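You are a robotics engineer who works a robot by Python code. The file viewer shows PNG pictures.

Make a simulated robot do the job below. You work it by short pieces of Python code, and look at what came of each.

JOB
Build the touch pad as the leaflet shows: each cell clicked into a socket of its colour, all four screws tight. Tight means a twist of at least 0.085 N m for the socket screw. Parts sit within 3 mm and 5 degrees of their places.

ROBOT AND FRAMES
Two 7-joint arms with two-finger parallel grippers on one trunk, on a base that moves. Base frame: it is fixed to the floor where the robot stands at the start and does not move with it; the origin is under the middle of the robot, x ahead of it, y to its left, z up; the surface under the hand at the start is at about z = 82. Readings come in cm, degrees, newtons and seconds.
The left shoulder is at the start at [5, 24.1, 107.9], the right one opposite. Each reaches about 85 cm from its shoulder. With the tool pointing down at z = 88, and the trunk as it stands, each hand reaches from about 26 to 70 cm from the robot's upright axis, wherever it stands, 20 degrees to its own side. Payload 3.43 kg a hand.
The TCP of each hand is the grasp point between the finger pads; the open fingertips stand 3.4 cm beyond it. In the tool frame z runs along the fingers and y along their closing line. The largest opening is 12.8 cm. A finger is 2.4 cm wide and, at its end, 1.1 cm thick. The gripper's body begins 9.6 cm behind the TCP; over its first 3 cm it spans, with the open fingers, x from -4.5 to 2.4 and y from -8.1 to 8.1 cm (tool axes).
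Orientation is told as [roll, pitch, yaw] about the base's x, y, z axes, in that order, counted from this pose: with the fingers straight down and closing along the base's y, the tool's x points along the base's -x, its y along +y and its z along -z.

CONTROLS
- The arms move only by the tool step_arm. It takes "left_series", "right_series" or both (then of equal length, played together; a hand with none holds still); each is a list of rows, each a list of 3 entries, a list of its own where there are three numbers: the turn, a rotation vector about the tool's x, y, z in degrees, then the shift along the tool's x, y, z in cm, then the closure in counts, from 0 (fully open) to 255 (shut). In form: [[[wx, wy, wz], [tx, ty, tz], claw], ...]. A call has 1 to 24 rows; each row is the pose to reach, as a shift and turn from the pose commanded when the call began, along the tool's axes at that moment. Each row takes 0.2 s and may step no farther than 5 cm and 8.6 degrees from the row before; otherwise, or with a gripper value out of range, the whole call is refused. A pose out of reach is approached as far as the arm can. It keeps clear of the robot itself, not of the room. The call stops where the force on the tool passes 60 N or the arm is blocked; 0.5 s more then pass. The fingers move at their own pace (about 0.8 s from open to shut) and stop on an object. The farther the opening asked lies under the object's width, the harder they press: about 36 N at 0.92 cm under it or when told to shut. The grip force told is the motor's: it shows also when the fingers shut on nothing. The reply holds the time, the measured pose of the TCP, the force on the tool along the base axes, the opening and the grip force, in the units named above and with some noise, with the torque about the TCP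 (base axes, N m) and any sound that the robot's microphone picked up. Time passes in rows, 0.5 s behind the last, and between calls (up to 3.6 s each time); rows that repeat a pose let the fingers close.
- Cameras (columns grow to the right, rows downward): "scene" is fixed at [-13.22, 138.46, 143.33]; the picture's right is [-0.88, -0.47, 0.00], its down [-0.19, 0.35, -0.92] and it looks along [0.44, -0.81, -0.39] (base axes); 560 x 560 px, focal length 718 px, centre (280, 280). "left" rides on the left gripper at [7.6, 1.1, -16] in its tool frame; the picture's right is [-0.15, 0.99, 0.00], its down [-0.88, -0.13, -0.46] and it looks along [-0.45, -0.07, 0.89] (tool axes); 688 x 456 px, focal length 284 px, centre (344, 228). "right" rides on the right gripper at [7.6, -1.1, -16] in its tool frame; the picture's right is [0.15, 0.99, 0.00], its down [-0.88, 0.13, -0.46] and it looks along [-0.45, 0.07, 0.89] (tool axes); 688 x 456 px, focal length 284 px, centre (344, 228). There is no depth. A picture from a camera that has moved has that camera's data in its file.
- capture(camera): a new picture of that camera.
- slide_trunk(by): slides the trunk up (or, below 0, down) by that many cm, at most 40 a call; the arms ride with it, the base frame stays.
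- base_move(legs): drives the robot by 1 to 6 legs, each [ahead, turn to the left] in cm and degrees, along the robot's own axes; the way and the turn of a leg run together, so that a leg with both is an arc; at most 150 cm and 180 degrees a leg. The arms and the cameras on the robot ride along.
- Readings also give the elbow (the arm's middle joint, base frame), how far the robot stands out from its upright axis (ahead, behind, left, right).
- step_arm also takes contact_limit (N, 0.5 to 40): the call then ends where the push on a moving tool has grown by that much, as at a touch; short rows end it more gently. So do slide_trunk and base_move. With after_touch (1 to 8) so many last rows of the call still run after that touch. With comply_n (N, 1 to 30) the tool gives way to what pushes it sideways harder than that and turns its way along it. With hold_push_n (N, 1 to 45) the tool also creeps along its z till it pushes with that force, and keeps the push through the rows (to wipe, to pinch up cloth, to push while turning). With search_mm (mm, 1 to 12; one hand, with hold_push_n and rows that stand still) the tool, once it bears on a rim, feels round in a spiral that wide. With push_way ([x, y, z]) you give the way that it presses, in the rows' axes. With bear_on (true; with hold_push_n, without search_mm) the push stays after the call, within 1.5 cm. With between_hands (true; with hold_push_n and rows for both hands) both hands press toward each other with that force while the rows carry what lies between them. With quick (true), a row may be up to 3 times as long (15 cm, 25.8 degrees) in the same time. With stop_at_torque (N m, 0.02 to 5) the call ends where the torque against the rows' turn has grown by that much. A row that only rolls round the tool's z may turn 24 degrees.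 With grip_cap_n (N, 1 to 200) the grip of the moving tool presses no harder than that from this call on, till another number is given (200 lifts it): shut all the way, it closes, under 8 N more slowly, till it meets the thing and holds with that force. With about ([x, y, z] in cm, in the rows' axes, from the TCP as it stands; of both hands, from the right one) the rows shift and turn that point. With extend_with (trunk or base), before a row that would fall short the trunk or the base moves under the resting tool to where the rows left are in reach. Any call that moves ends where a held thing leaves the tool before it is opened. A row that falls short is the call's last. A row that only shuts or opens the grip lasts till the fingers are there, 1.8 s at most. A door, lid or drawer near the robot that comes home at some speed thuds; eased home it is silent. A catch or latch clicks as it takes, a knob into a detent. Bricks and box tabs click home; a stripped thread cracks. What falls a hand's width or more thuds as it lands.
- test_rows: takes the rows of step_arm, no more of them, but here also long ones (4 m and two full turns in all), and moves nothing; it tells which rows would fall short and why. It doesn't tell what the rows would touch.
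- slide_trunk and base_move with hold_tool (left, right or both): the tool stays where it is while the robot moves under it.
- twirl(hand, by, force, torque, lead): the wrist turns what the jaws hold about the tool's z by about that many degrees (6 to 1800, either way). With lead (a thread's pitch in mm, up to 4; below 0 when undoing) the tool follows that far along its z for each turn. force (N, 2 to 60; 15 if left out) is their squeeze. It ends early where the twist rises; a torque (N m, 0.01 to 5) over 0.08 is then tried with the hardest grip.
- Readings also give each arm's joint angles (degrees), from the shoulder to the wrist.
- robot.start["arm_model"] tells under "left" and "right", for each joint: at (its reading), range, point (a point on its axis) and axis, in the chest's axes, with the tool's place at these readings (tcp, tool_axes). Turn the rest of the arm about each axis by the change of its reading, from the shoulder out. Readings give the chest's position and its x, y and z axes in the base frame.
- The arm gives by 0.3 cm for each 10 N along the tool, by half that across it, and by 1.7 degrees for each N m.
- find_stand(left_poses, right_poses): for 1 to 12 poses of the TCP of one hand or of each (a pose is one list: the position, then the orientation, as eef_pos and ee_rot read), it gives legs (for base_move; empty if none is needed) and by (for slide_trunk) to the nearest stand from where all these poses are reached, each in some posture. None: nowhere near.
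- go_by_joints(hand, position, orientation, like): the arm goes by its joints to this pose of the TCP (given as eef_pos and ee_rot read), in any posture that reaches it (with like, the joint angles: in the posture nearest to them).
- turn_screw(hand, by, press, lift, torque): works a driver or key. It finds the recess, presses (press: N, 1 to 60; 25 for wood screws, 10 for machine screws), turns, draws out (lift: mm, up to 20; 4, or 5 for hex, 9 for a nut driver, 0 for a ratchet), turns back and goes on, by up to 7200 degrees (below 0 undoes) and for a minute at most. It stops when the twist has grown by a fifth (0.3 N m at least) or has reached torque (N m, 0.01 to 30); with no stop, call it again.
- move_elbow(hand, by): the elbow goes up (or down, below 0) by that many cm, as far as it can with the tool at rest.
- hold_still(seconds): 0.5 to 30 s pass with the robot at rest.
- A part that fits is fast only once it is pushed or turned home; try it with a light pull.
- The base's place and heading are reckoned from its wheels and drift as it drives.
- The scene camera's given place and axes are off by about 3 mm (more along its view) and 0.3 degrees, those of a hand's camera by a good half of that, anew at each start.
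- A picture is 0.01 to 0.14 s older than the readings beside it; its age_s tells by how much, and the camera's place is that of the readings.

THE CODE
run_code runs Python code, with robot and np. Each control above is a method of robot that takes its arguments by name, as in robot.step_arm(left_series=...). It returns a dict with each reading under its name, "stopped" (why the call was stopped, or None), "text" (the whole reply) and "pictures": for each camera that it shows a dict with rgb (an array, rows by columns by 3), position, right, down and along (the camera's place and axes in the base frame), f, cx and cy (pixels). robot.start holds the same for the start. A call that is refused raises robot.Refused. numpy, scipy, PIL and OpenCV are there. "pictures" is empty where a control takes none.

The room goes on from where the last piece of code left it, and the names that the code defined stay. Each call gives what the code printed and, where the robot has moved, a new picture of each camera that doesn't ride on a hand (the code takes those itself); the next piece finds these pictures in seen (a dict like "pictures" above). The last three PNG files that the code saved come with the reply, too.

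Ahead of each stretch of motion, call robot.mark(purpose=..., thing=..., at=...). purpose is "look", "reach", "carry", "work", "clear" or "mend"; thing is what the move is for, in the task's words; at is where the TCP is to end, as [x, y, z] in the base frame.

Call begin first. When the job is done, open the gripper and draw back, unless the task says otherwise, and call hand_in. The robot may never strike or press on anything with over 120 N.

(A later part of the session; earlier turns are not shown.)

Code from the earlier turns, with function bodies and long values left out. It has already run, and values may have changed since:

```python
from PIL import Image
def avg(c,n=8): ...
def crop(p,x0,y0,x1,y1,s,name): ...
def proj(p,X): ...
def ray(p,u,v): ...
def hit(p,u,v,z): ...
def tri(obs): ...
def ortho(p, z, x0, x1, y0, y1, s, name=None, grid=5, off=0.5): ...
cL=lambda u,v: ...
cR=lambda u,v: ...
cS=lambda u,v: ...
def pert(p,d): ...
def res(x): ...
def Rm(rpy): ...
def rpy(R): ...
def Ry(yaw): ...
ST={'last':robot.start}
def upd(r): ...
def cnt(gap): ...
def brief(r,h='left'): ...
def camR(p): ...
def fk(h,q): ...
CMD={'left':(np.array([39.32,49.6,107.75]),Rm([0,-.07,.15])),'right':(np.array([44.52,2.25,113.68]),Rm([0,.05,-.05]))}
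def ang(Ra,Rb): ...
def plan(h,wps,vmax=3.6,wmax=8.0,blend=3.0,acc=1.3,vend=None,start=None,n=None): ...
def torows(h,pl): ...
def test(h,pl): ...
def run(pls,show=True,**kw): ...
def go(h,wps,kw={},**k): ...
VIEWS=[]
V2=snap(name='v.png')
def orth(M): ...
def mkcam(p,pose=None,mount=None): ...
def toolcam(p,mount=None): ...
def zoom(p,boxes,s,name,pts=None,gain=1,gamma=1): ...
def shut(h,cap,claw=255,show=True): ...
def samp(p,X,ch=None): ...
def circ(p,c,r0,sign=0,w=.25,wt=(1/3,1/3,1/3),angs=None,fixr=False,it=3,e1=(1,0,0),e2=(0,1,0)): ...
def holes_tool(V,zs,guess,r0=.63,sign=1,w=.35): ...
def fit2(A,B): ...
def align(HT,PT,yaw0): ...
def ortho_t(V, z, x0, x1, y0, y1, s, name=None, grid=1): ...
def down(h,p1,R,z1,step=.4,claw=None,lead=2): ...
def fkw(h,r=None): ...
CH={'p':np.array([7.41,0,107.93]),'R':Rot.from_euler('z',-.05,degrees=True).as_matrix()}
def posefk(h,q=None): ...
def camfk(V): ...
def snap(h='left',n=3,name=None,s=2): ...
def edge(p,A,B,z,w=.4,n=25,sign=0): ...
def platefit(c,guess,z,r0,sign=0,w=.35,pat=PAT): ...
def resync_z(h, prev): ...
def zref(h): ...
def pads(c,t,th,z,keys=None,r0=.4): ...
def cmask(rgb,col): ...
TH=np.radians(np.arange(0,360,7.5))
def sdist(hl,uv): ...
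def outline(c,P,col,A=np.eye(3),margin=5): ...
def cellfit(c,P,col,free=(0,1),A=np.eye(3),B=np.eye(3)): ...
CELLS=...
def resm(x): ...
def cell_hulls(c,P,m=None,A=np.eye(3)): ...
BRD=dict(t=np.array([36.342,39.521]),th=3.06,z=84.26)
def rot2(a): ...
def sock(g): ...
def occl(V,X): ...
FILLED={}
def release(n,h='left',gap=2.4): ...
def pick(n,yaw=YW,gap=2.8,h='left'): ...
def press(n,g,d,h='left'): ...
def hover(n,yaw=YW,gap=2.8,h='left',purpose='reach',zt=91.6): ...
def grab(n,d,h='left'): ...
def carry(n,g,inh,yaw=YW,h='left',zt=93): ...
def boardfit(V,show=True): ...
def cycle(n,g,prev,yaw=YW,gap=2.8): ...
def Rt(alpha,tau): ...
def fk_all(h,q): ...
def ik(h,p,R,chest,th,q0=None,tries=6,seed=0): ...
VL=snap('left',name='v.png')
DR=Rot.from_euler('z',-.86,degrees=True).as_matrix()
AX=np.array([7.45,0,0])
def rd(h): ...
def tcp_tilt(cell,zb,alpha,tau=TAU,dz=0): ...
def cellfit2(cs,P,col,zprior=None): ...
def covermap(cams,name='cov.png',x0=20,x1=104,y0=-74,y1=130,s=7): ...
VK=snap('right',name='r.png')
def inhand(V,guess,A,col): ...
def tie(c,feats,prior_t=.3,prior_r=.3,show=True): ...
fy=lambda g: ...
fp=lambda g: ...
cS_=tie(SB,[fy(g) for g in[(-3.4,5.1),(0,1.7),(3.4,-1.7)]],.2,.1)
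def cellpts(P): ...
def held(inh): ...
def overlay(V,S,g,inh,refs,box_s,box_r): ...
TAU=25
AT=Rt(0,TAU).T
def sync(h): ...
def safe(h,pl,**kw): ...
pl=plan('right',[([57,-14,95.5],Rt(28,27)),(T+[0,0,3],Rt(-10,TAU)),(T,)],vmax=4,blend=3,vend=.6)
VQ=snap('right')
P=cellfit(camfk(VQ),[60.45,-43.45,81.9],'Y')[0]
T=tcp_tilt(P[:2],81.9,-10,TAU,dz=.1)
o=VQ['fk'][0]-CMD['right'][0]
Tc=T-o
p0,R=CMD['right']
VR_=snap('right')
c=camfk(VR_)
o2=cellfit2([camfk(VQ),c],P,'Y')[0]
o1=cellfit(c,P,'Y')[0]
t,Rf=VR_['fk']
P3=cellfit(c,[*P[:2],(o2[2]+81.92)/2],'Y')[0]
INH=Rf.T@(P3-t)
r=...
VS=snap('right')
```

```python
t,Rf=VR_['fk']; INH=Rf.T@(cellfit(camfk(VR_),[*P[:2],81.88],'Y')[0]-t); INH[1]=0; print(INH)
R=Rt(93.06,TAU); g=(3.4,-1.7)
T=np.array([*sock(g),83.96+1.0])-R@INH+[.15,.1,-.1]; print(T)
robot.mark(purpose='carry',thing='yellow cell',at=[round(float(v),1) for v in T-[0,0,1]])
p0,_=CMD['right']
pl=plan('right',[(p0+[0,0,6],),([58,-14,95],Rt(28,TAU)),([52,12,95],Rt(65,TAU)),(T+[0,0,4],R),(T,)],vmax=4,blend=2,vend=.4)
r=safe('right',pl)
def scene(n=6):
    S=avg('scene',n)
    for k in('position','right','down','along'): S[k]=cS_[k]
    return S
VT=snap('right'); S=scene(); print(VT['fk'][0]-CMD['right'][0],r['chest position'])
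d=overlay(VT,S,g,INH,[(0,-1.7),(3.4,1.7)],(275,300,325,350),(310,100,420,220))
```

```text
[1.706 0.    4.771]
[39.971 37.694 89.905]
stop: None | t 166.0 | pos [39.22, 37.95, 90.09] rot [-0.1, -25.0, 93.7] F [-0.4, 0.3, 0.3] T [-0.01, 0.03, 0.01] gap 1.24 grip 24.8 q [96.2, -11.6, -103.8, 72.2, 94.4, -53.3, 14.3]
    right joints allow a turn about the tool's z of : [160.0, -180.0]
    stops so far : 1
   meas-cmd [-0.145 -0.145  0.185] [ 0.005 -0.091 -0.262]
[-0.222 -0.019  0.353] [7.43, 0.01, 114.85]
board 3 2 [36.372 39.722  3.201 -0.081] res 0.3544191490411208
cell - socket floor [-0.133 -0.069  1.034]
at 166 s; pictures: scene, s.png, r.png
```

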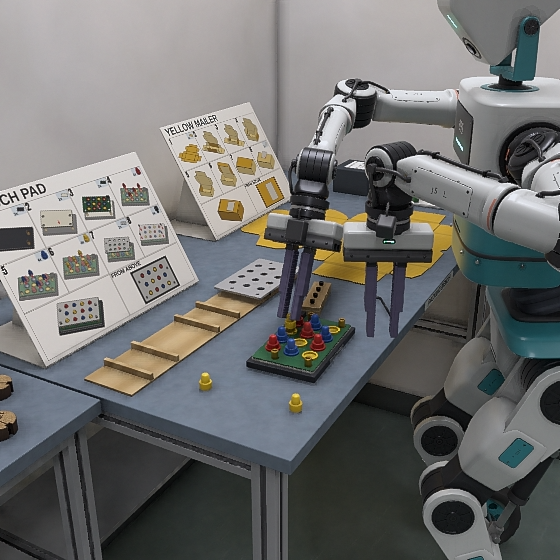

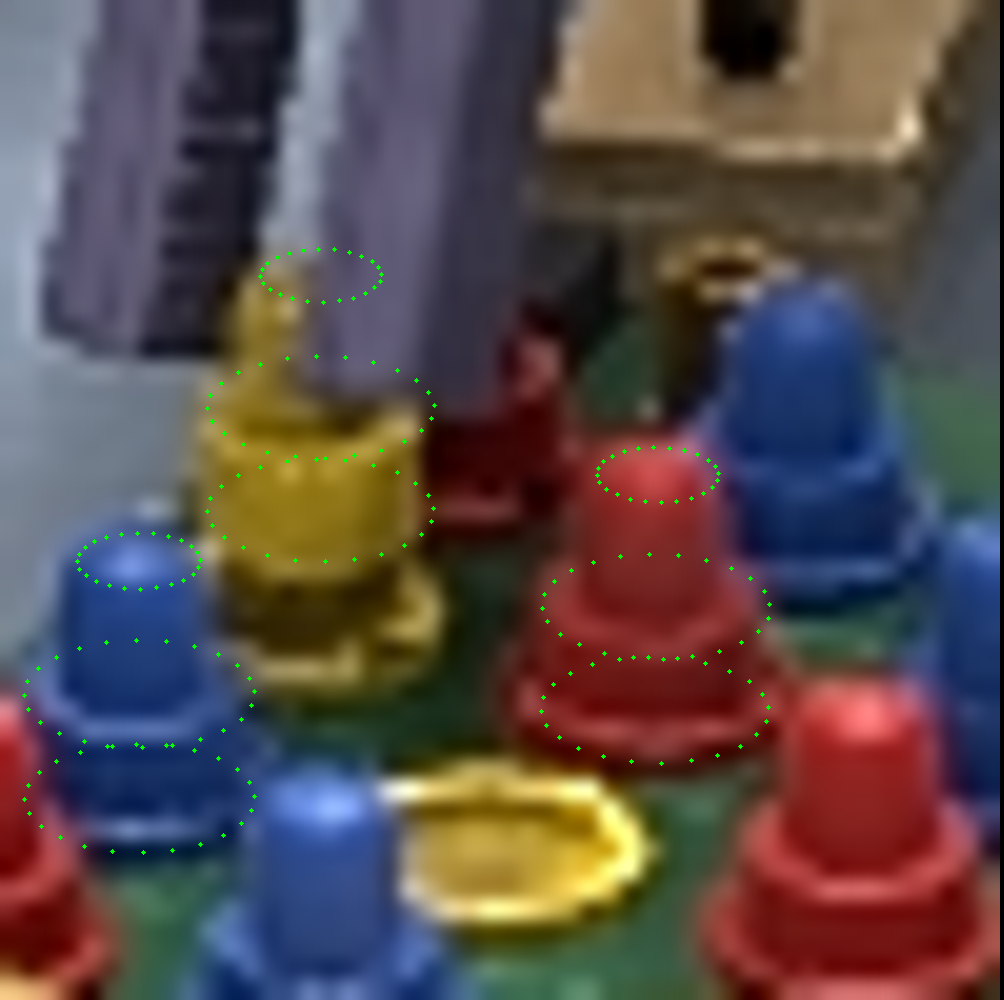

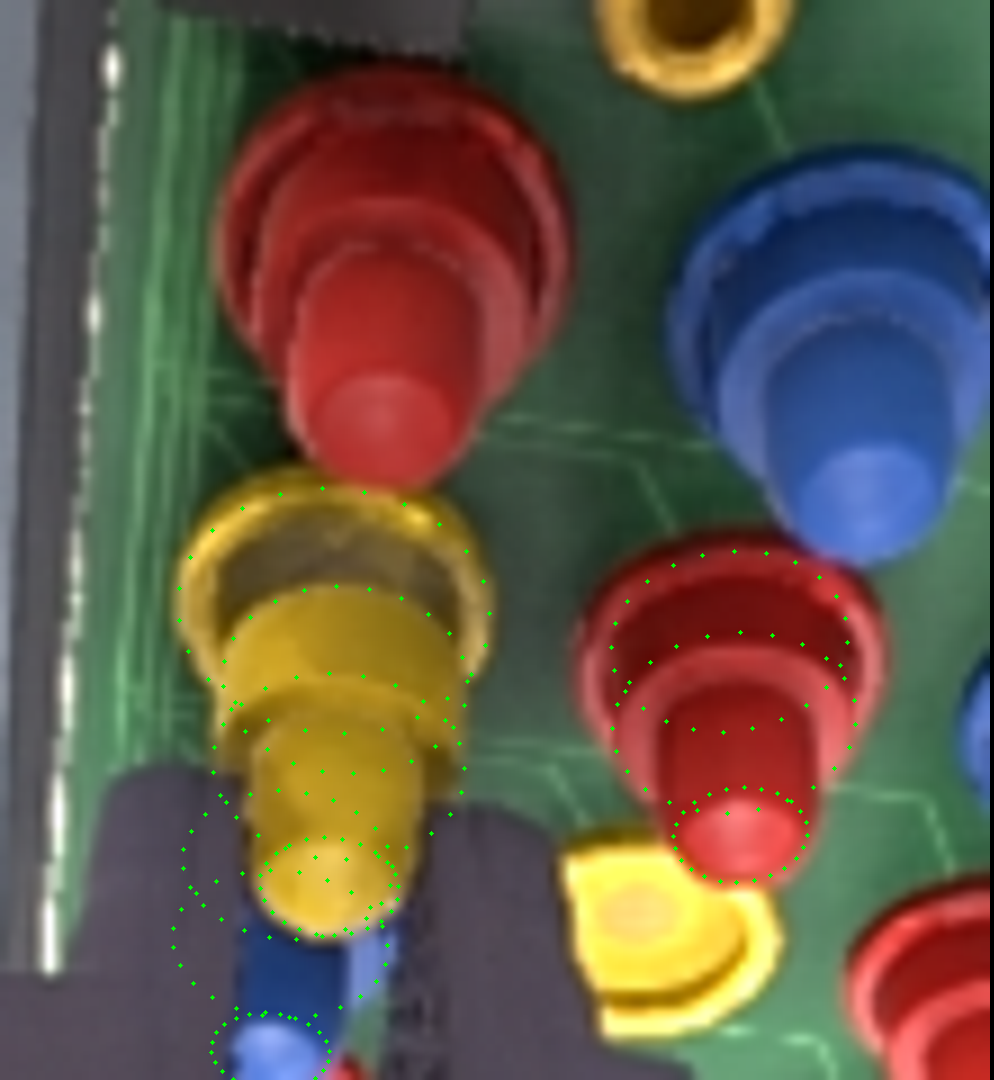

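```python
p0,R=CMD['right']; p1=p0+[.1,0,-.15]; pv=zref('right')
robot.mark(purpose='work',thing='yellow cell',at=[round(float(v),1) for v in p1-[0,0,1]])
r=run({'right':down('right',p1,R,p0[2]-1.6,lead=1,step=.2)},contact_limit=17)
if r['stopped']: resync_z('right',pv)
VU=snap('right'); print(VU['fk'][0]-VT['fk'][0])
if 'snap' in str(r.get('heard')):
    p0,R=CMD['right']; up=.2+r['right_force'][2]*.045
    r=run({'right':[(p0+[0,0,z],R,255) for z in(up*.55,up*.9,up,up,up)]})
    FILLED[g]='Y3'
VV=snap('right'); print(VV['fk'][0]-VU['fk'][0])
Image.fromarray(np.hstack([np.array(Image.fromarray(np.clip(V['rgb'][90:235,290:420]*1.2,0,255).astype(np.uint8)).resize((780,870),Image.BICUBIC)) for V in(VU,VV)])).save('r.png')
```

```text
stop: None | t 168.1 | pos [39.33, 38.03, 89.01] rot [-0.2, -25.2, 93.8] F [0.7, -1.8, 12.8] T [-0.03, 0.02, 0.0] gap 1.24 grip 25.1 q [94.8, -11.6, -104.6, 72.0, 93.0, -52.2, 14.6]
    right joints allow a turn about the tool's z of : [160.0, -180.0]
    heard : snap
    stops so far : 1
   meas-cmd [-0.134 -0.067  0.705] [ 0.209 -0.17  -0.205]
[ 0.156  0.006 -1.22 ]
stop: None | t 169.2 | pos [39.33, 38.03, 89.05] rot [-0.2, -24.9, 93.9] F [-0.1, 0.6, -1.1] T [0.03, -0.03, 0.02] gap 1.24 grip 25.1 q [95.8, -11.9, -105.8, 71.8, 94.7, -51.5, 14.2]
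    left_mean force : [0.39, 0.06, -0.05]
    right_mean force : [-0.3, -0.07, -0.91]
    right joints allow a turn about the tool's z of : [160.0, -180.0]
    stops so far : 1
   meas-cmd [-0.134 -0.067 -0.031] [-0.09  -0.186 -0.104]
[ 0.072 -0.08  -0.023]
at 169 s; pictures: scene, r.png
```

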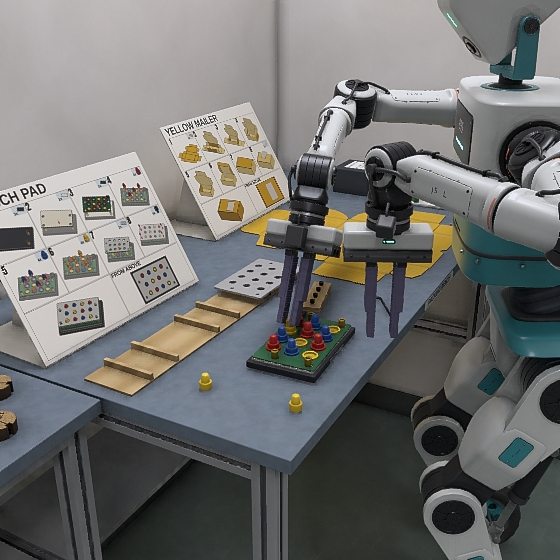

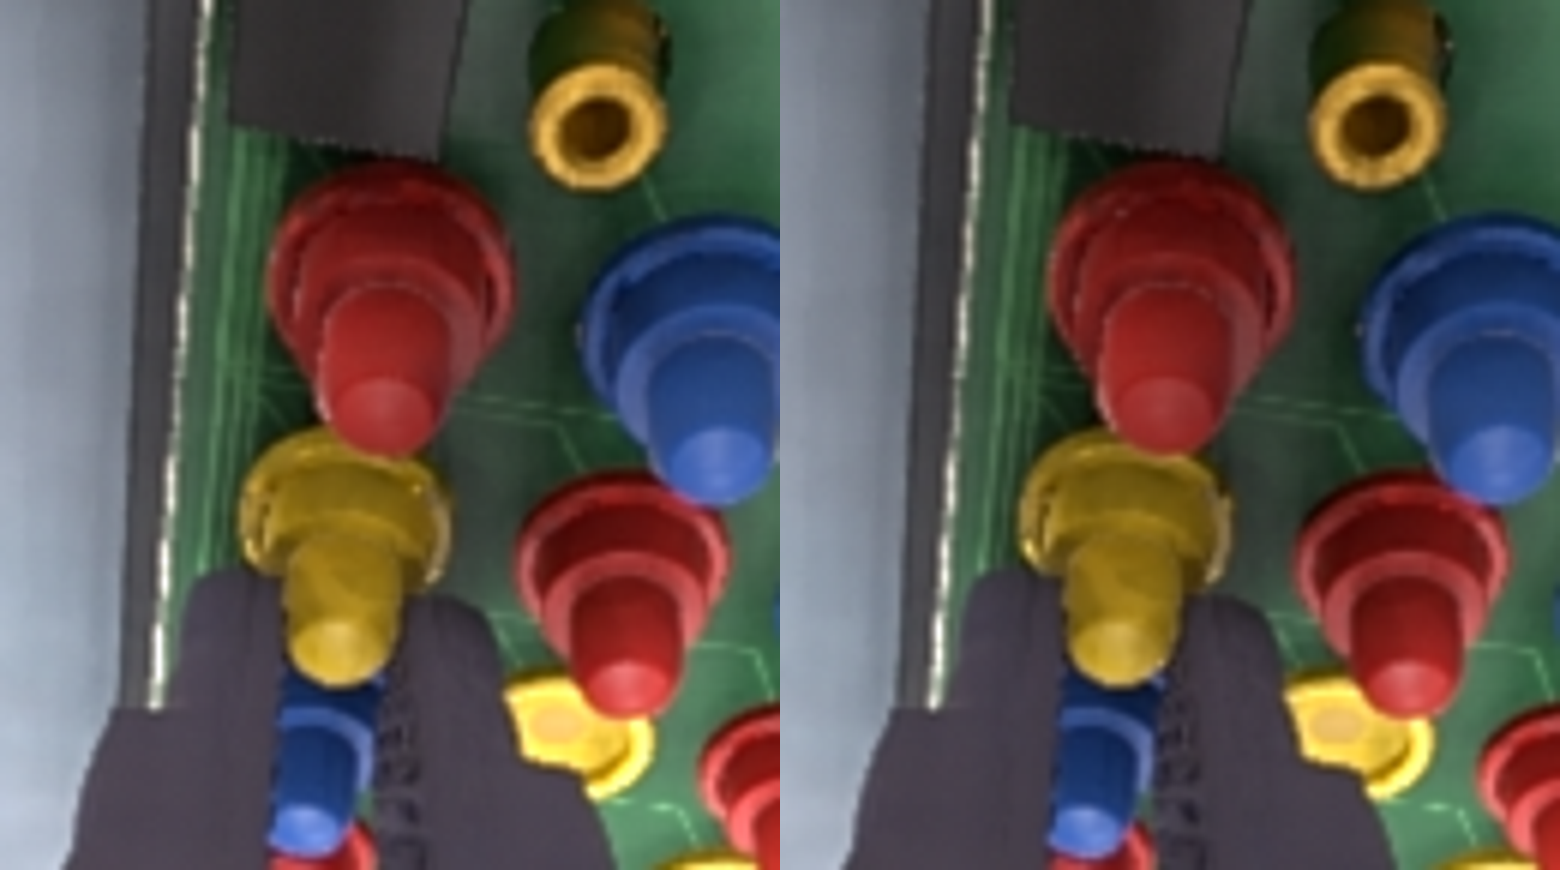

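```python
c=camfk(VK)
LY=-2.7; ex=np.array([*rot2(LY)@[1,0],0]); ey=np.array([*rot2(LY)@[0,1],0]); ez=np.array([0,0,1.])
fin0=np.array([87.75,31.5,82.1])
for uv in[(420,480),(420,565)]:
    d_=ray(c,uv[0]/2,uv[1]/2); print('fin back edge',c['position']+d_*((fin0-c['position'])@ey)/(d_@ey))
L0_=np.array([69.2,23.65,82.1]); up=np.cos(np.radians(60))*ex+np.sin(np.radians(60))*ez; nrm=np.cross(ey,up)
for uv in[(560,468),(455,572)]:
    d_=ray(c,uv[0]/2,uv[1]/2); Q=c['position']+d_*((L0_-c['position'])@ey)/(d_@ey); print('board edge',Q,(Q-L0_)@up,(Q-L0_)@nrm)
def dbox(P,o,A,lo,hi):
    q=(P-o)@A; d=np.maximum(np.maximum(lo-q,q-hi),0); return np.linalg.norm(d,axis=1)
AL=np.stack([ey,up,nrm],1); AF=np.stack([ex,ey,ez],1)
M0=np.array([80.2,1.0,82.1]); upm=np.array([.5,0,.866]); AMl=np.stack([[0,-1,0],upm,np.cross([0,-1,0],upm)],1)
def clear(P,r):
    q=(P-fin0)@AF
    dfin=np.hypot(np.maximum(np.abs(q[:,1])-.2,0),np.maximum(0,np.maximum(q[:,0]*.974+q[:,2]*.225,-(P-L0_)@nrm*np.sign(nrm[0]))))
    return dict(leaf=(dbox(P,L0_,AL,np.array([0,0,-.3]),np.array([42.5,30.4,.3]))-r).min(),fin=(dfin-r).min(),wall=(99.6-P[:,0]-r).min(),
      mail=(dbox(P,M0,AMl,np.array([0,0,-.3]),np.array([42.5,30.4,.3]))-r).min(),table=(P[:,2]-82.3-r).min())
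def boxpts(lo,hi,n=(5,9,4)): return np.stack(np.meshgrid(*[np.linspace(a,b,k) for a,b,k in zip(lo,hi,n)]),-1).reshape(-1,3)
HP=np.vstack([boxpts((-1.2,-2.9,-.5),(1.2,2.9,3.4),(2,2,3)),boxpts((-1.3,-3.7,-9.6),(1.3,3.7,-.5),(2,2,6)),boxpts((-4.5,-8.1,-17),(2.8,8.1,-9.6),(6,13,6))]); HR=np.zeros(len(HP))
HP=np.vstack([HP,[[0,0,z] for z in(-17,-19,-21)],[[0,0,-23.6]],[[7.6,-1.1,-17]],[[6,-1.1,-18.5]]]); HR=np.r_[HR,4.5,4.5,4.8,6,3.2,3.2]
def Rf_(alpha,tau,flip): return Rt(alpha,tau)@(np.diag([-1.,-1,1]) if flip else np.eye(3))
Y4=CELLS['Y4']
for tau in(45,55,65):
    for al in(45,50,55,60,65,70):
        R=Rf_(al,tau,True); T=tcp_tilt(Y4,81.95,al,tau); W=T-23.6*R[:,2]
        cl=clear(T+HP@R.T,HR); print(tau,al,np.round(W,1),{k:round(float(v),1) for k,v in cl.items()})
for al,tau in((55,55),(60,60)):
    R=Rf_(al,tau,True); T=tcp_tilt(Y4,81.95,al,tau); Tr=AX+DR.T@(T-AX)
    print(robot.find_stand(right_poses=[[float(v) for v in (*Tr,*rpy(DR.T@R))]])['text'])
S=scene(); crop(S,380,200,560,560,4,'s.png')
```

```text
fin back edge [85.531 31.605 90.049]
fin back edge [83.599 31.696 96.726]
board edge [74.072 23.42  91.097] 10.230544262500054 -0.2744647695699981
board edge [78.866 23.194 99.048] 19.515357662642394 -0.09387149429881358
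45 45 [ 80.3  20.2 103.2] {'leaf': -3.0, 'fin': 0.0, 'wall': 3.2, 'mail': 14.5, 'table': 1.0}
45 50 [ 81.4  19.1 103.2] {'leaf': -2.0, 'fin': 0.0, 'wall': 3.1, 'mail': 14.0, 'table': 1.0}
45 55 [ 82.7  18.1 103.2] {'leaf': -1.0, 'fin': 0.0, 'wall': 3.1, 'mail': 12.9, 'table': 1.0}
45 60 [ 84.1  17.2 103.2] {'leaf': 0.0, 'fin': 0.0, 'wall': 2.6, 'mail': 11.6, 'table': 1.0}
45 65 [ 85.5  16.5 103.2] {'leaf': 0.6, 'fin': 0.8, 'wall': 1.7, 'mail': 10.5, 'table': 1.0}
45 70 [ 87.   15.9 103.2] {'leaf': 1.2, 'fin': 1.7, 'wall': 0.9, 'mail': 9.5, 'table': 1.0}
55 45 [78.  17.9 99.7] {'leaf': -1.7, 'fin': 0.0, 'wall': 3.4, 'mail': 13.2, 'table': 1.0}
55 50 [79.4 16.7 99.7] {'leaf': -1.0, 'fin': 0.0, 'wall': 3.3, 'mail': 12.2, 'table': 1.0}
55 55 [80.9 15.5 99.7] {'leaf': -0.1, 'fin': 0.7, 'wall': 3.3, 'mail': 10.5, 'table': 1.0}
55 60 [82.5 14.5 99.7] {'leaf': 0.0, 'fin': 1.0, 'wall': 3.2, 'mail': 9.0, 'table': 1.0}
55 65 [84.2 13.6 99.7] {'leaf': 0.8, 'fin': 1.5, 'wall': 2.6, 'mail': 7.6, 'table': 1.0}
55 70 [85.9 12.9 99.7] {'leaf': 1.8, 'fin': 1.6, 'wall': 1.6, 'mail': 6.4, 'table': 1.0}
65 45 [76.2 16.1 95.8] {'leaf': -1.6, 'fin': 0.0, 'wall': 3.7, 'mail': 12.1, 'table': 1.0}
65 50 [77.8 14.7 95.8] {'leaf': -0.5, 'fin': 0.0, 'wall': 3.6, 'mail': 10.2, 'table': 1.0}
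65 55 [79.4 13.4 95.8] {'leaf': 0.0, 'fin': 0.5, 'wall': 3.5, 'mail': 8.4, 'table': 1.0}
65 60 [81.2 12.3 95.8] {'leaf': 0.8, 'fin': 1.0, 'wall': 3.4, 'mail': 6.6, 'table': 1.0}
65 65 [83.1 11.3 95.8] {'leaf': 2.2, 'fin': 1.2, 'wall': 3.3, 'mail': 5.1, 'table': 1.0}
65 70 [85.  10.5 95.8] {'leaf': 3.5, 'fin': 1.4, 'wall': 2.2, 'mail': 3.8, 'table': 1.0}
legs: [[0.0, -90.0], [-7.5, 0.0], [0.0, 150.0]]
by: -10.0
legs: [[0.0, -90.0], [-7.5, 0.0], [0.0, 150.0]]
by: -10.0
at 169 s; pictures: scene, s.png
```

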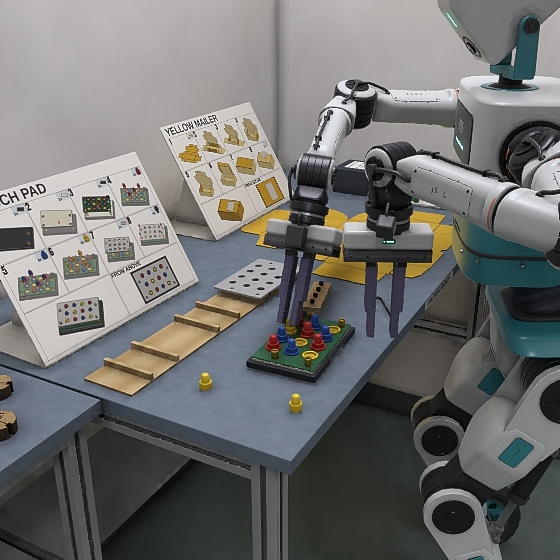

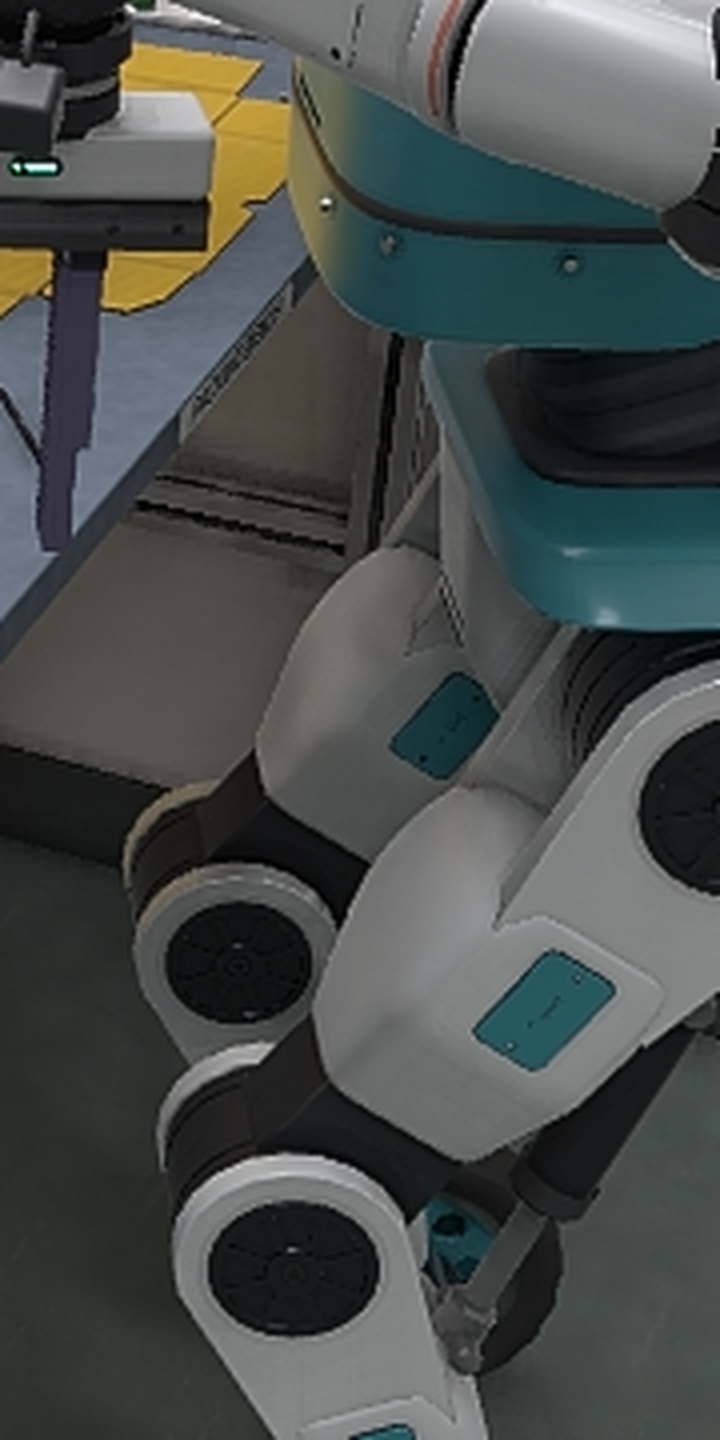

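```python
tc=toolcam(V2)
for uv in[(260,647),(1140,545)]: print(hit(tc,uv[0]/2,uv[1]/2,-9.6))
HP=np.vstack([boxpts((-1.2,-2.7,-.5),(1.2,2.7,3.4),(2,2,3)),boxpts((-1.3,-3.5,-9.6),(1.3,3.5,-.5),(2,2,6)),boxpts((-2.6,-6.8,-16),(2.6,6.8,-9.6),(4,13,6)),boxpts((-4.6,-2.6,-17.5),(-2.4,2.6,-9.6),(2,4,5))]); HR=np.zeros(len(HP))
HP=np.vstack([HP,[[0,0,z] for z in(-17,-19,-21)],[[0,0,-23.6]],[[7.6,-1.1,-17]],[[6,-1.1,-18.5]]]); HR=np.r_[HR,4.3,4.3,4.5,5.8,2.8,2.8]
t,R=posefk('left'); t2,R2=posefk('right')
S=scene(); zoom(S,[(255,140,445,345)],7,'s.png',proj(S,np.vstack([t+HP@R.T,t2+HP@R2.T]+[tt+RR@HP[i]+HR[i]*(np.cos(a)*S['right']+np.sin(a)*S['down']) for tt,RR in((t,R),(t2,R2)) for i in(-1,-2,-3,-5) for a in TH[::2]])),gain=1.2)
for flip in(False,True):
  for tau in(45,50,55,60):
    for al in(60,65,70):
        R=Rf_(al,tau,flip); T=tcp_tilt(Y4,81.95,al,tau); W=T-23.6*R[:,2]
        cl=clear((T+HP@R.T)[12:],HR[12:]); print(flip,tau,al,np.round(W,1),{k:round(float(v),1) for k,v in cl.items()})
```

```text
[ 2.168 -6.467 -9.6  ]
[ 2.157  6.497 -9.6  ]
False 45 60 [ 84.1  17.2 103.2] {'leaf': 0.3, 'fin': 0.7, 'wall': 3.8, 'mail': 11.8, 'table': 3.7}
False 45 65 [ 85.5  16.5 103.2] {'leaf': 1.5, 'fin': 1.4, 'wall': 3.0, 'mail': 10.7, 'table': 3.7}
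False 45 70 [ 87.   15.9 103.2] {'leaf': 2.6, 'fin': 2.0, 'wall': 2.2, 'mail': 9.7, 'table': 3.7}
False 50 60 [ 83.2  15.8 101.5] {'leaf': 1.6, 'fin': 1.3, 'wall': 4.1, 'mail': 10.5, 'table': 3.4}
False 50 65 [ 84.8  15.  101.5] {'leaf': 2.3, 'fin': 1.7, 'wall': 3.4, 'mail': 9.2, 'table': 3.4}
False 50 70 [ 86.4  14.3 101.5] {'leaf': 3.0, 'fin': 1.9, 'wall': 2.6, 'mail': 8.1, 'table': 3.4}
False 55 60 [82.5 14.5 99.7] {'leaf': 1.7, 'fin': 1.2, 'wall': 4.3, 'mail': 9.2, 'table': 3.1}
False 55 65 [84.2 13.6 99.7] {'leaf': 2.4, 'fin': 1.6, 'wall': 3.8, 'mail': 7.8, 'table': 3.1}
False 55 70 [85.9 12.9 99.7] {'leaf': 3.3, 'fin': 1.8, 'wall': 2.9, 'mail': 6.6, 'table': 3.1}
False 60 60 [81.8 13.3 97.8] {'leaf': 1.9, 'fin': 1.2, 'wall': 4.4, 'mail': 8.0, 'table': 2.8}
False 60 65 [83.6 12.4 97.8] {'leaf': 2.8, 'fin': 1.5, 'wall': 4.1, 'mail': 6.5, 'table': 2.8}
False 60 70 [85.4 11.6 97.8] {'leaf': 3.9, 'fin': 1.7, 'wall': 3.2, 'mail': 5.3, 'table': 2.8}
True 45 60 [ 84.1  17.2 103.2] {'leaf': 0.3, 'fin': 0.7, 'wall': 3.8, 'mail': 11.8, 'table': 3.7}
True 45 65 [ 85.5  16.5 103.2] {'leaf': 1.5, 'fin': 1.4, 'wall': 3.0, 'mail': 10.7, 'table': 3.7}
True 45 70 [ 87.   15.9 103.2] {'leaf': 2.6, 'fin': 2.0, 'wall': 2.2, 'mail': 9.7, 'table': 3.7}
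True 50 60 [ 83.2  15.8 101.5] {'leaf': 1.2, 'fin': 1.3, 'wall': 4.1, 'mail': 10.5, 'table': 3.4}
True 50 65 [ 84.8  15.  101.5] {'leaf': 2.0, 'fin': 1.7, 'wall': 3.4, 'mail': 9.2, 'table': 3.4}
True 50 70 [ 86.4  14.3 101.5] {'leaf': 2.9, 'fin': 1.9, 'wall': 2.6, 'mail': 8.1, 'table': 3.4}
True 55 60 [82.5 14.5 99.7] {'leaf': 1.3, 'fin': 1.2, 'wall': 4.3, 'mail': 9.2, 'table': 3.1}
True 55 65 [84.2 13.6 99.7] {'leaf': 2.4, 'fin': 1.6, 'wall': 3.8, 'mail': 7.8, 'table': 3.1}
True 55 70 [85.9 12.9 99.7] {'leaf': 3.3, 'fin': 1.8, 'wall': 2.9, 'mail': 6.6, 'table': 3.1}
True 60 60 [81.8 13.3 97.8] {'leaf': 1.7, 'fin': 1.2, 'wall': 4.4, 'mail': 8.0, 'table': 2.8}
True 60 65 [83.6 12.4 97.8] {'leaf': 2.7, 'fin': 1.5, 'wall': 4.1, 'mail': 6.5, 'table': 2.8}
True 60 70 [85.4 11.6 97.8] {'leaf': 3.7, 'fin': 1.7, 'wall': 3.2, 'mail': 5.3, 'table': 2.8}
at 169 s; pictures: s.png
```

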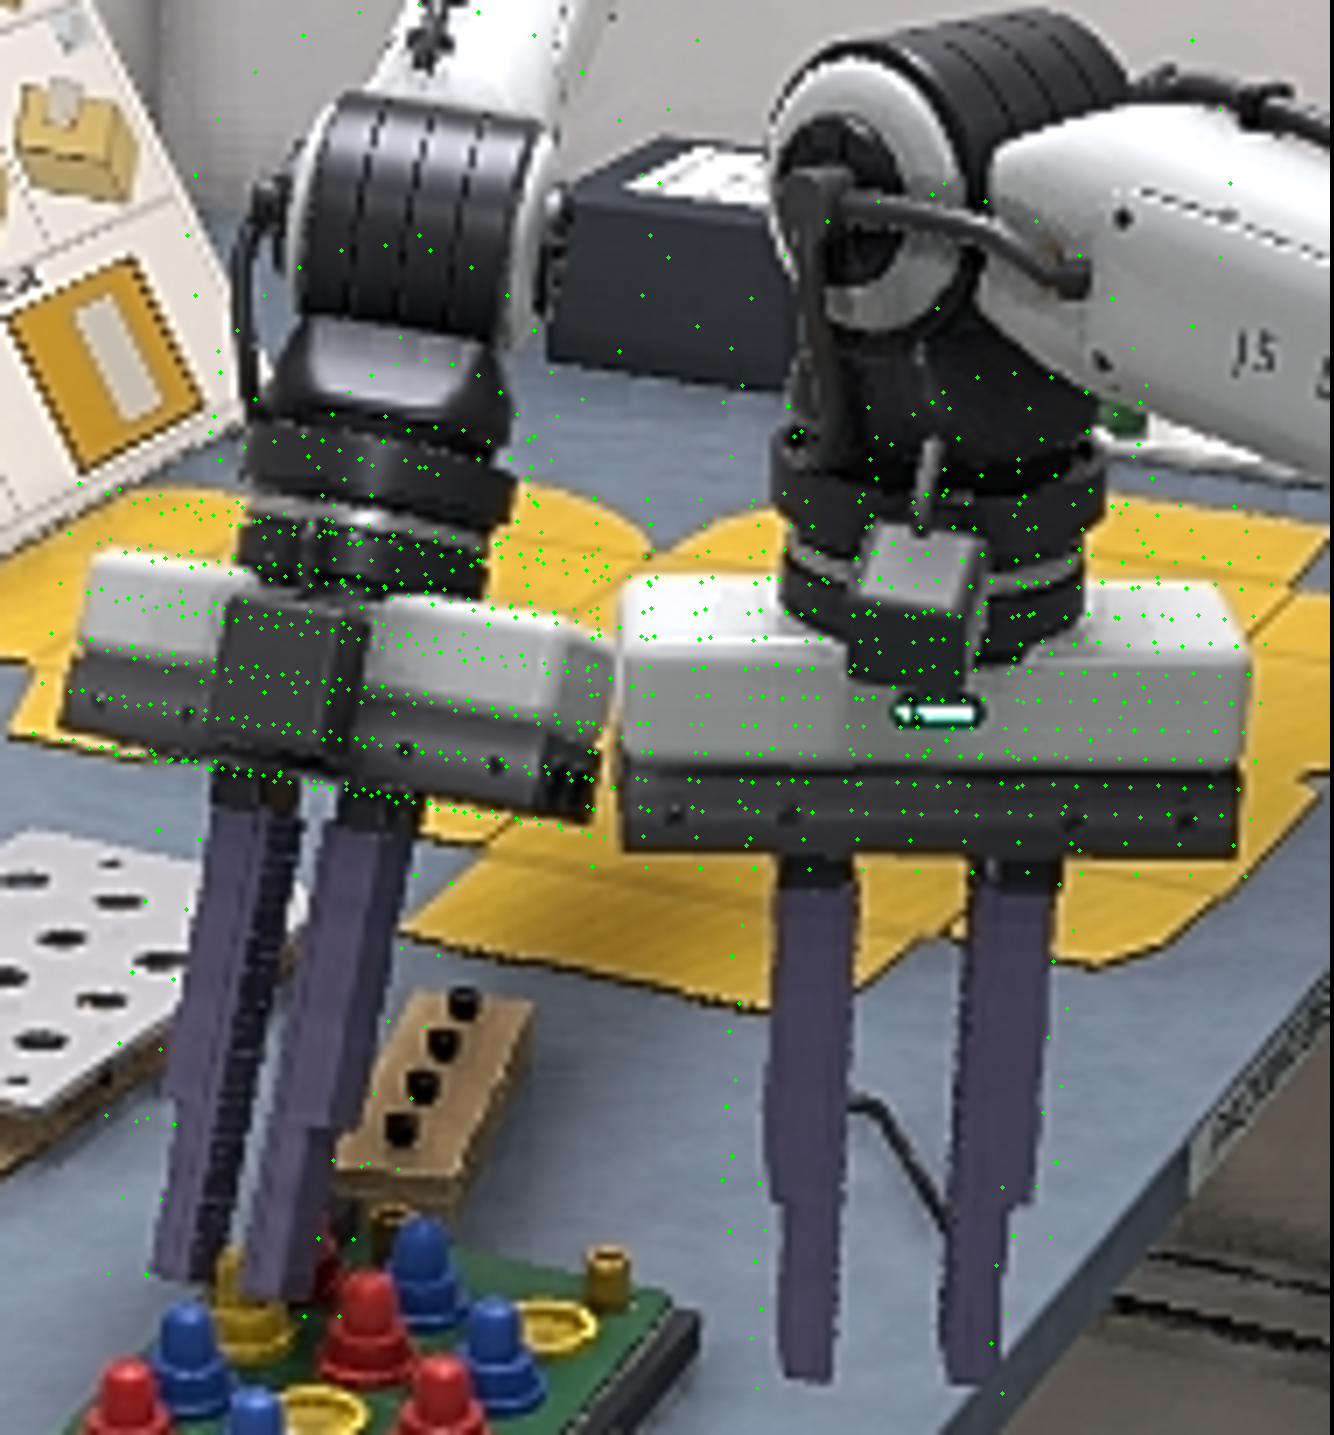

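```python
cl_=camfk(VL)
X,e=tri([(cl_,368/2,618/2),(S,380+590/4,200+615/4)]); print(X,e,CH['R'].T@(X-CH['p']))
for uv in[(425,350),(440,420),(520,590),(560,622),(640,630)]:
    Q=hit(S,380+uv[0]/4,200+uv[1]/4,X[2]); print(uv,CH['R'].T@(Q-CH['p']))
for uv in[(112,640),(135,622),(250,605),(340,603),(380,632)]:
    Q=hit(cl_,uv[0]/2,uv[1]/2,X[2]); print(uv,CH['R'].T@(Q-CH['p']))
crop(VL,30,220,260,400,5,'v.png')
for (x,y,th) in[(4.5,6,83),(3,-2,83),(3.5,3,80),(3,-2,90),(3,-2,75)]:
    R=Rt(67,50); T=tcp_tilt(Y4,81.95,67,50)
    for zc in(115,108):
        print(x,y,th,zc,ik('right',T,R,np.array([x,y,zc]),th,[80,100,-100,40,110,-70,-40],2)[0])
```

```text
[ 3.341 11.884 75.889] [array([-3.8,  2.9]), array([-2.5,  2.4])] [  0.776  12.494 -39.041]
(425, 350) [  2.925 -19.523 -39.041]
(440, 420) [  3.619  -9.995 -39.041]
(520, 590) [  2.943   9.271 -39.041]
(560, 622) [  1.658  12.312 -39.041]
(640, 630) [ -1.931  12.744 -39.041]
(112, 640) [-19.846  12.672 -39.041]
(135, 622) [-16.971  14.332 -39.041]
(250, 605) [ -7.106  15.174 -39.041]
(340, 603) [ -0.041  14.722 -39.041]
(380, 632) [  2.045  11.514 -39.041]
4.5 6 83 115 (np.float64(0.0), 40.1, array([ 22.,  92., -69.,  42.,   9.,  38.,  95.]), array([ 60.,   5., 114.]))
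4.5 6 83 108 (np.float64(0.0), 29.1, array([ 111.,  101., -118.,   49.,  130.,  -45.,  -54.]), array([ 59.,   1., 106.]))
3 -2 83 115 (np.float64(0.09), 7.1, array([ 59.,  70., -97.,   9.,  -6.,  49., 106.]), array([ 57.,   7., 108.]))
3 -2 83 108 (np.float64(0.0), 26.8, array([ 37.,  78., -25.,  29., 112., -51., -53.]), array([ 58.,   2., 103.]))
3.5 3 80 115 (np.float64(0.0), 28.6, array([ 22.,  76., -22.,  31., 127., -45., -63.]), array([ 58.,   3., 108.]))
3.5 3 80 108 (np.float64(0.0), 37.8, array([ 61.,  88., -77.,  40., -37.,  43., 122.]), array([ 59.,   1., 107.]))
3 -2 90 115 (np.float64(0.01), 13.3, array([ 34.,  80., -73.,  15.,  -2.,  48., 103.]), array([ 57.,   7., 109.]))
3 -2 90 108 (np.float64(0.0), 29.1, array([ 42.,  92., -74.,  31., -14.,  45., 113.]), array([ 58.,   4., 108.]))
3 -2 75 115 (np.float64(0.88), 5.7, array([ 64.,  59., -57.,   8., 125., -48., -68.]), array([ 57.,   6., 108.]))
3 -2 75 108 (np.float64(0.0), 14.0, array([ 67.,  62., -37.,  16.,  96., -55., -56.]), array([ 57.,   4., 103.]))
at 169 s; pictures: v.png
```

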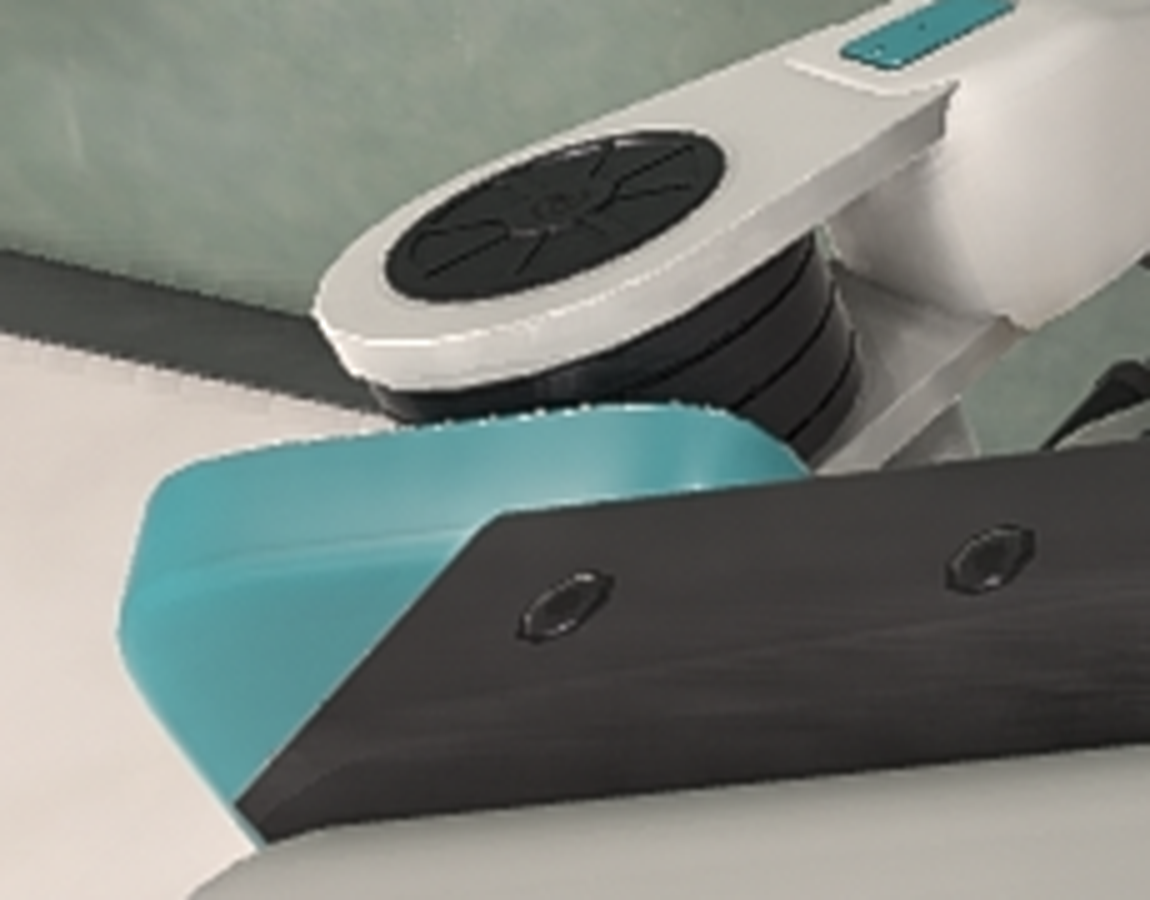

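```python
def endpose(legs,x=7.48,y=0,th=23.6):
    for a,t in legs:
        if abs(t)<1e-6: x+=a*np.cos(np.radians(th));y+=a*np.sin(np.radians(th))
        else:
            ch=a*np.sinc(t/360); x+=ch*np.cos(np.radians(th+t/2));y+=ch*np.sin(np.radians(th+t/2)); th+=t
    return round(x,1),round(y,1),round(th,1)
for x in(82,85,88,91,94,97):
    for y in(-10,10):
        o=robot.find_stand(right_poses=[[x,y,88,0,0,30]]); print(x,y,o['legs'],o['by'],endpose(o['legs']) if o['legs'] is not None else None)
for x in(70,76,82,88):
    o=robot.find_stand(left_poses=[[x,20,88,0,0,0]]); print('L',x,o['legs'],o['by'],endpose(o['legs']) if o['legs'] is not None else None)
R=Rt(67,50); T=tcp_tilt(Y4,81.95,67,50); Tr=AX+DR.T@(T-AX)
o=robot.find_stand(right_poses=[[float(v) for v in (*Tr,*rpy(DR.T@R))]]); print(o['text'],endpose(o['legs']) if o['legs'] is not None else None)
for uv,yy in[((450,342),13),((640,345),13)]:
    d_=ray(S,380+uv[0]/4,200+uv[1]/4); n_=CH['R'][:,1]; Q=S['position']+d_*(((CH['p']+yy*n_)-S['position'])@n_)/(d_@n_); print('waist bottom',Q,CH['R'].T@(Q-CH['p']))
```

```text
82 -10 [[0.0, 63.4], [-16.77, 0.0], [0.0, -3.4]] -10.0 (np.float64(6.6), np.float64(-16.7), 83.6)
82 10 [[0.0, -90.0], [-7.5, 0.0], [0.0, 150.0]] -10.0 (np.float64(4.5), np.float64(6.9), 83.6)
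85 -10 [[0.0, 63.4], [-16.77, 0.0], [0.0, -3.4]] -10.0 (np.float64(6.6), np.float64(-16.7), 83.6)
85 10 [[0.0, -90.0], [-7.5, 0.0], [0.0, 150.0]] -10.0 (np.float64(4.5), np.float64(6.9), 83.6)
88 -10 [[0.0, 63.4], [-16.77, 0.0], [0.0, -3.4]] -10.0 (np.float64(6.6), np.float64(-16.7), 83.6)
88 10 None None None
91 -10 None None None
91 10 None None None
94 -10 None None None
94 10 None None None
97 -10 None None None
97 10 None None None
L 70 [[-7.5, 0.0], [0.0, -90.0]] 0.0 (np.float64(0.6), np.float64(-3.0), -66.4)
L 76 [[0.0, -90.0], [-15.0, 0.0]] 0.0 (np.float64(1.5), np.float64(13.7), -66.4)
L 82 [[0.0, -90.0], [-15.0, 0.0]] 0.0 (np.float64(1.5), np.float64(13.7), -66.4)
L 88 None None None
legs: [[0.0, -90.0], [-7.5, 0.0], [0.0, 150.0]]
by: -10.0 (np.float64(4.5), np.float64(6.9), 83.6)
waist bottom [10.24  15.322 90.422] [  8.468  13.    -24.508]
waist bottom [ 2.529 12.093 90.611] [  0.109  13.    -24.319]
at 169 s; pictures: scene
```

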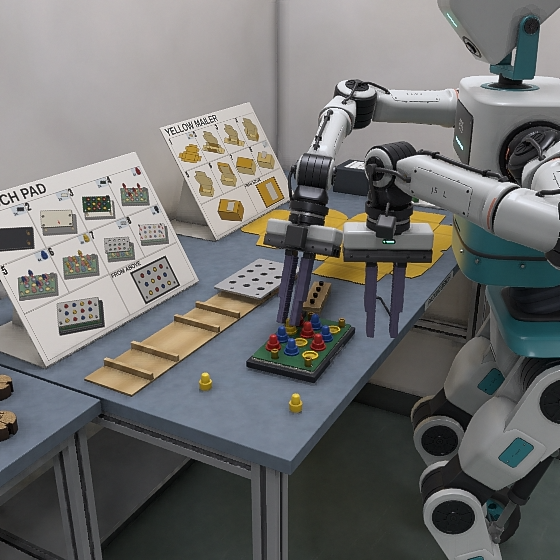

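```python
c=camfk(VK); print([hit(c,u/2,v/2,0) for u,v in[(1255,455),(1170,468),(1090,510),(1370,380)]])
release('Y3',h='right')
robot.mark(purpose='reach',thing='yellow cell',at=[91.5,29.2,86.4])
p0,R=CMD['right']
pl=plan('right',[(p0+[0,-.7,5.5],),([71,11,96],Rt(67,50),cnt(3.0))],vmax=4,blend=2.5)
r=safe('right',pl)
VW=snap('right',name='r.png'); print(cellfit(camfk(VW),[*Y4,81.95],'Y'),cellfit2([camfk(VW),camfk(VK)],[*Y4,81.95],'Y'))
```

```text
[array([-143.024,  125.704,    0.   ]), array([-126.402,  141.558,    0.   ]), array([-129.169,  181.821,    0.   ]), array([-130.15 ,   84.297,    0.   ])]
stop: None | t 173.6 | pos [70.75, 11.74, 96.46] rot [-0.2, -50.3, 68.1] F [-0.1, 0.3, 0.4] T [-0.03, 0.0, -0.01] gap 3.02 grip 0.0 q [94.2, 48.7, -102.5, 92.7, 93.4, -30.3, -1.5]
    right joints allow a turn about the tool's z of : [220.0, -170.0]
    stops so far : 1
   meas-cmd [-0.041 -0.131  0.46 ] [ 0.227 -0.235  0.086]
(array([93.126, 33.153, 81.95 ]), np.float64(0.17486306716051114), 59) (array([93.56 , 33.745, 81.668,  0.154]), np.float64(0.13477282315883485))
at 174 s; pictures: scene, r.png
```

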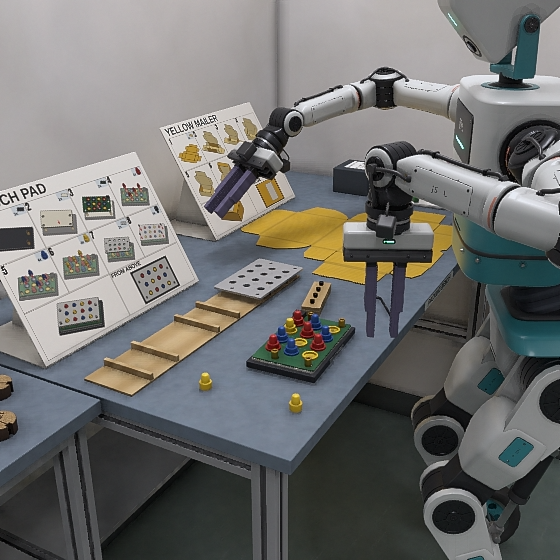

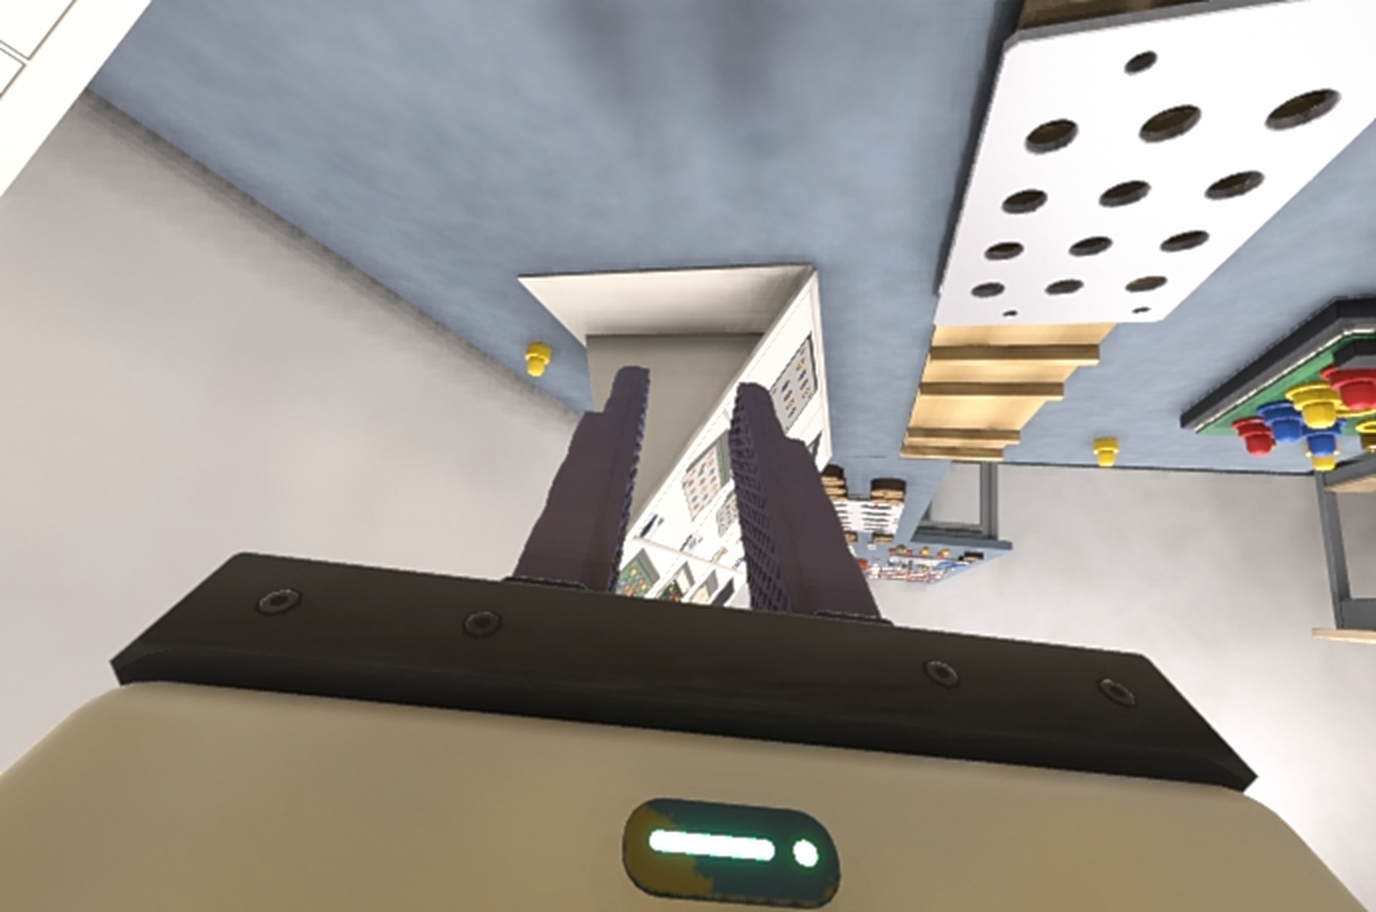

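```python
OFF=np.array([0,0,0.]); BRD['t']=np.array([36.34,39.62])
ok=cycle('Y2',(0,1.7),None)
crop(VIEWS[-1],200,60,500,300,3,'v1.png')
if ok:
    ok=cycle('Y1',(-3.4,5.1),'Y2')
    crop(VIEWS[-1],200,60,500,300,3,'v2.png')
```

```text
Y2 seen (array([44.663, 57.934, 82.   ]), np.float64(0.2415151706478582), 102) to go [0.217 0.102] fk-cmd [-0.14  -0.049 -0.022] rd-cmd [-0.164 -0.029  0.04 ] chest [7.45, -0.02, 115.05]
Y2 in tool (array([-0.02 , -0.102,  4.841]), np.float64(0.25539725328985696), 112) F [-0.8, 1.2, -1.2] gap 2.83
gap 1.26 19.3
fk-cmd [ 0.138  0.079 -0.042] [7.35, 0.03, 115.09] 1.26 None
board 4 1 [36.507 39.627  2.818 -0.043] res 3.0960353028315053
to go [ 0.026 -0.064]
press None snap [0.1, 1.6, 10.4] [36.382 41.381 88.81 ]
pull None None 0.13779986925085552
Y2 OK
Y1 seen (array([29.296, 56.59 , 82.   ]), np.float64(0.20836818785269884), 102) to go [-0.099  0.106] fk-cmd [ 0.208 -0.087  0.016] rd-cmd [ 0.183 -0.054  0.13 ] chest [7.35, 0.03, 115.09]
Y1 in tool (array([0.043, 0.192, 4.541]), np.float64(0.28693210084169607), 113) F [-0.9, -0.5, -0.3] gap 2.85
gap 1.25 19.5
fk-cmd [0.076 0.042 0.203] [7.36, 0.0, 114.93] 1.24 None
board 2 0 [36.553 39.517  3.038 -0.049] res 0.23447046416883666
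to go [ 0.115 -0.138]
press None snap [-0.6, 2.4, 15.0] [32.843 44.488 88.872]
pull None None 0.04699670368982822
Y1 OK
at 196 s; pictures: scene, v1.png, v2.png
```

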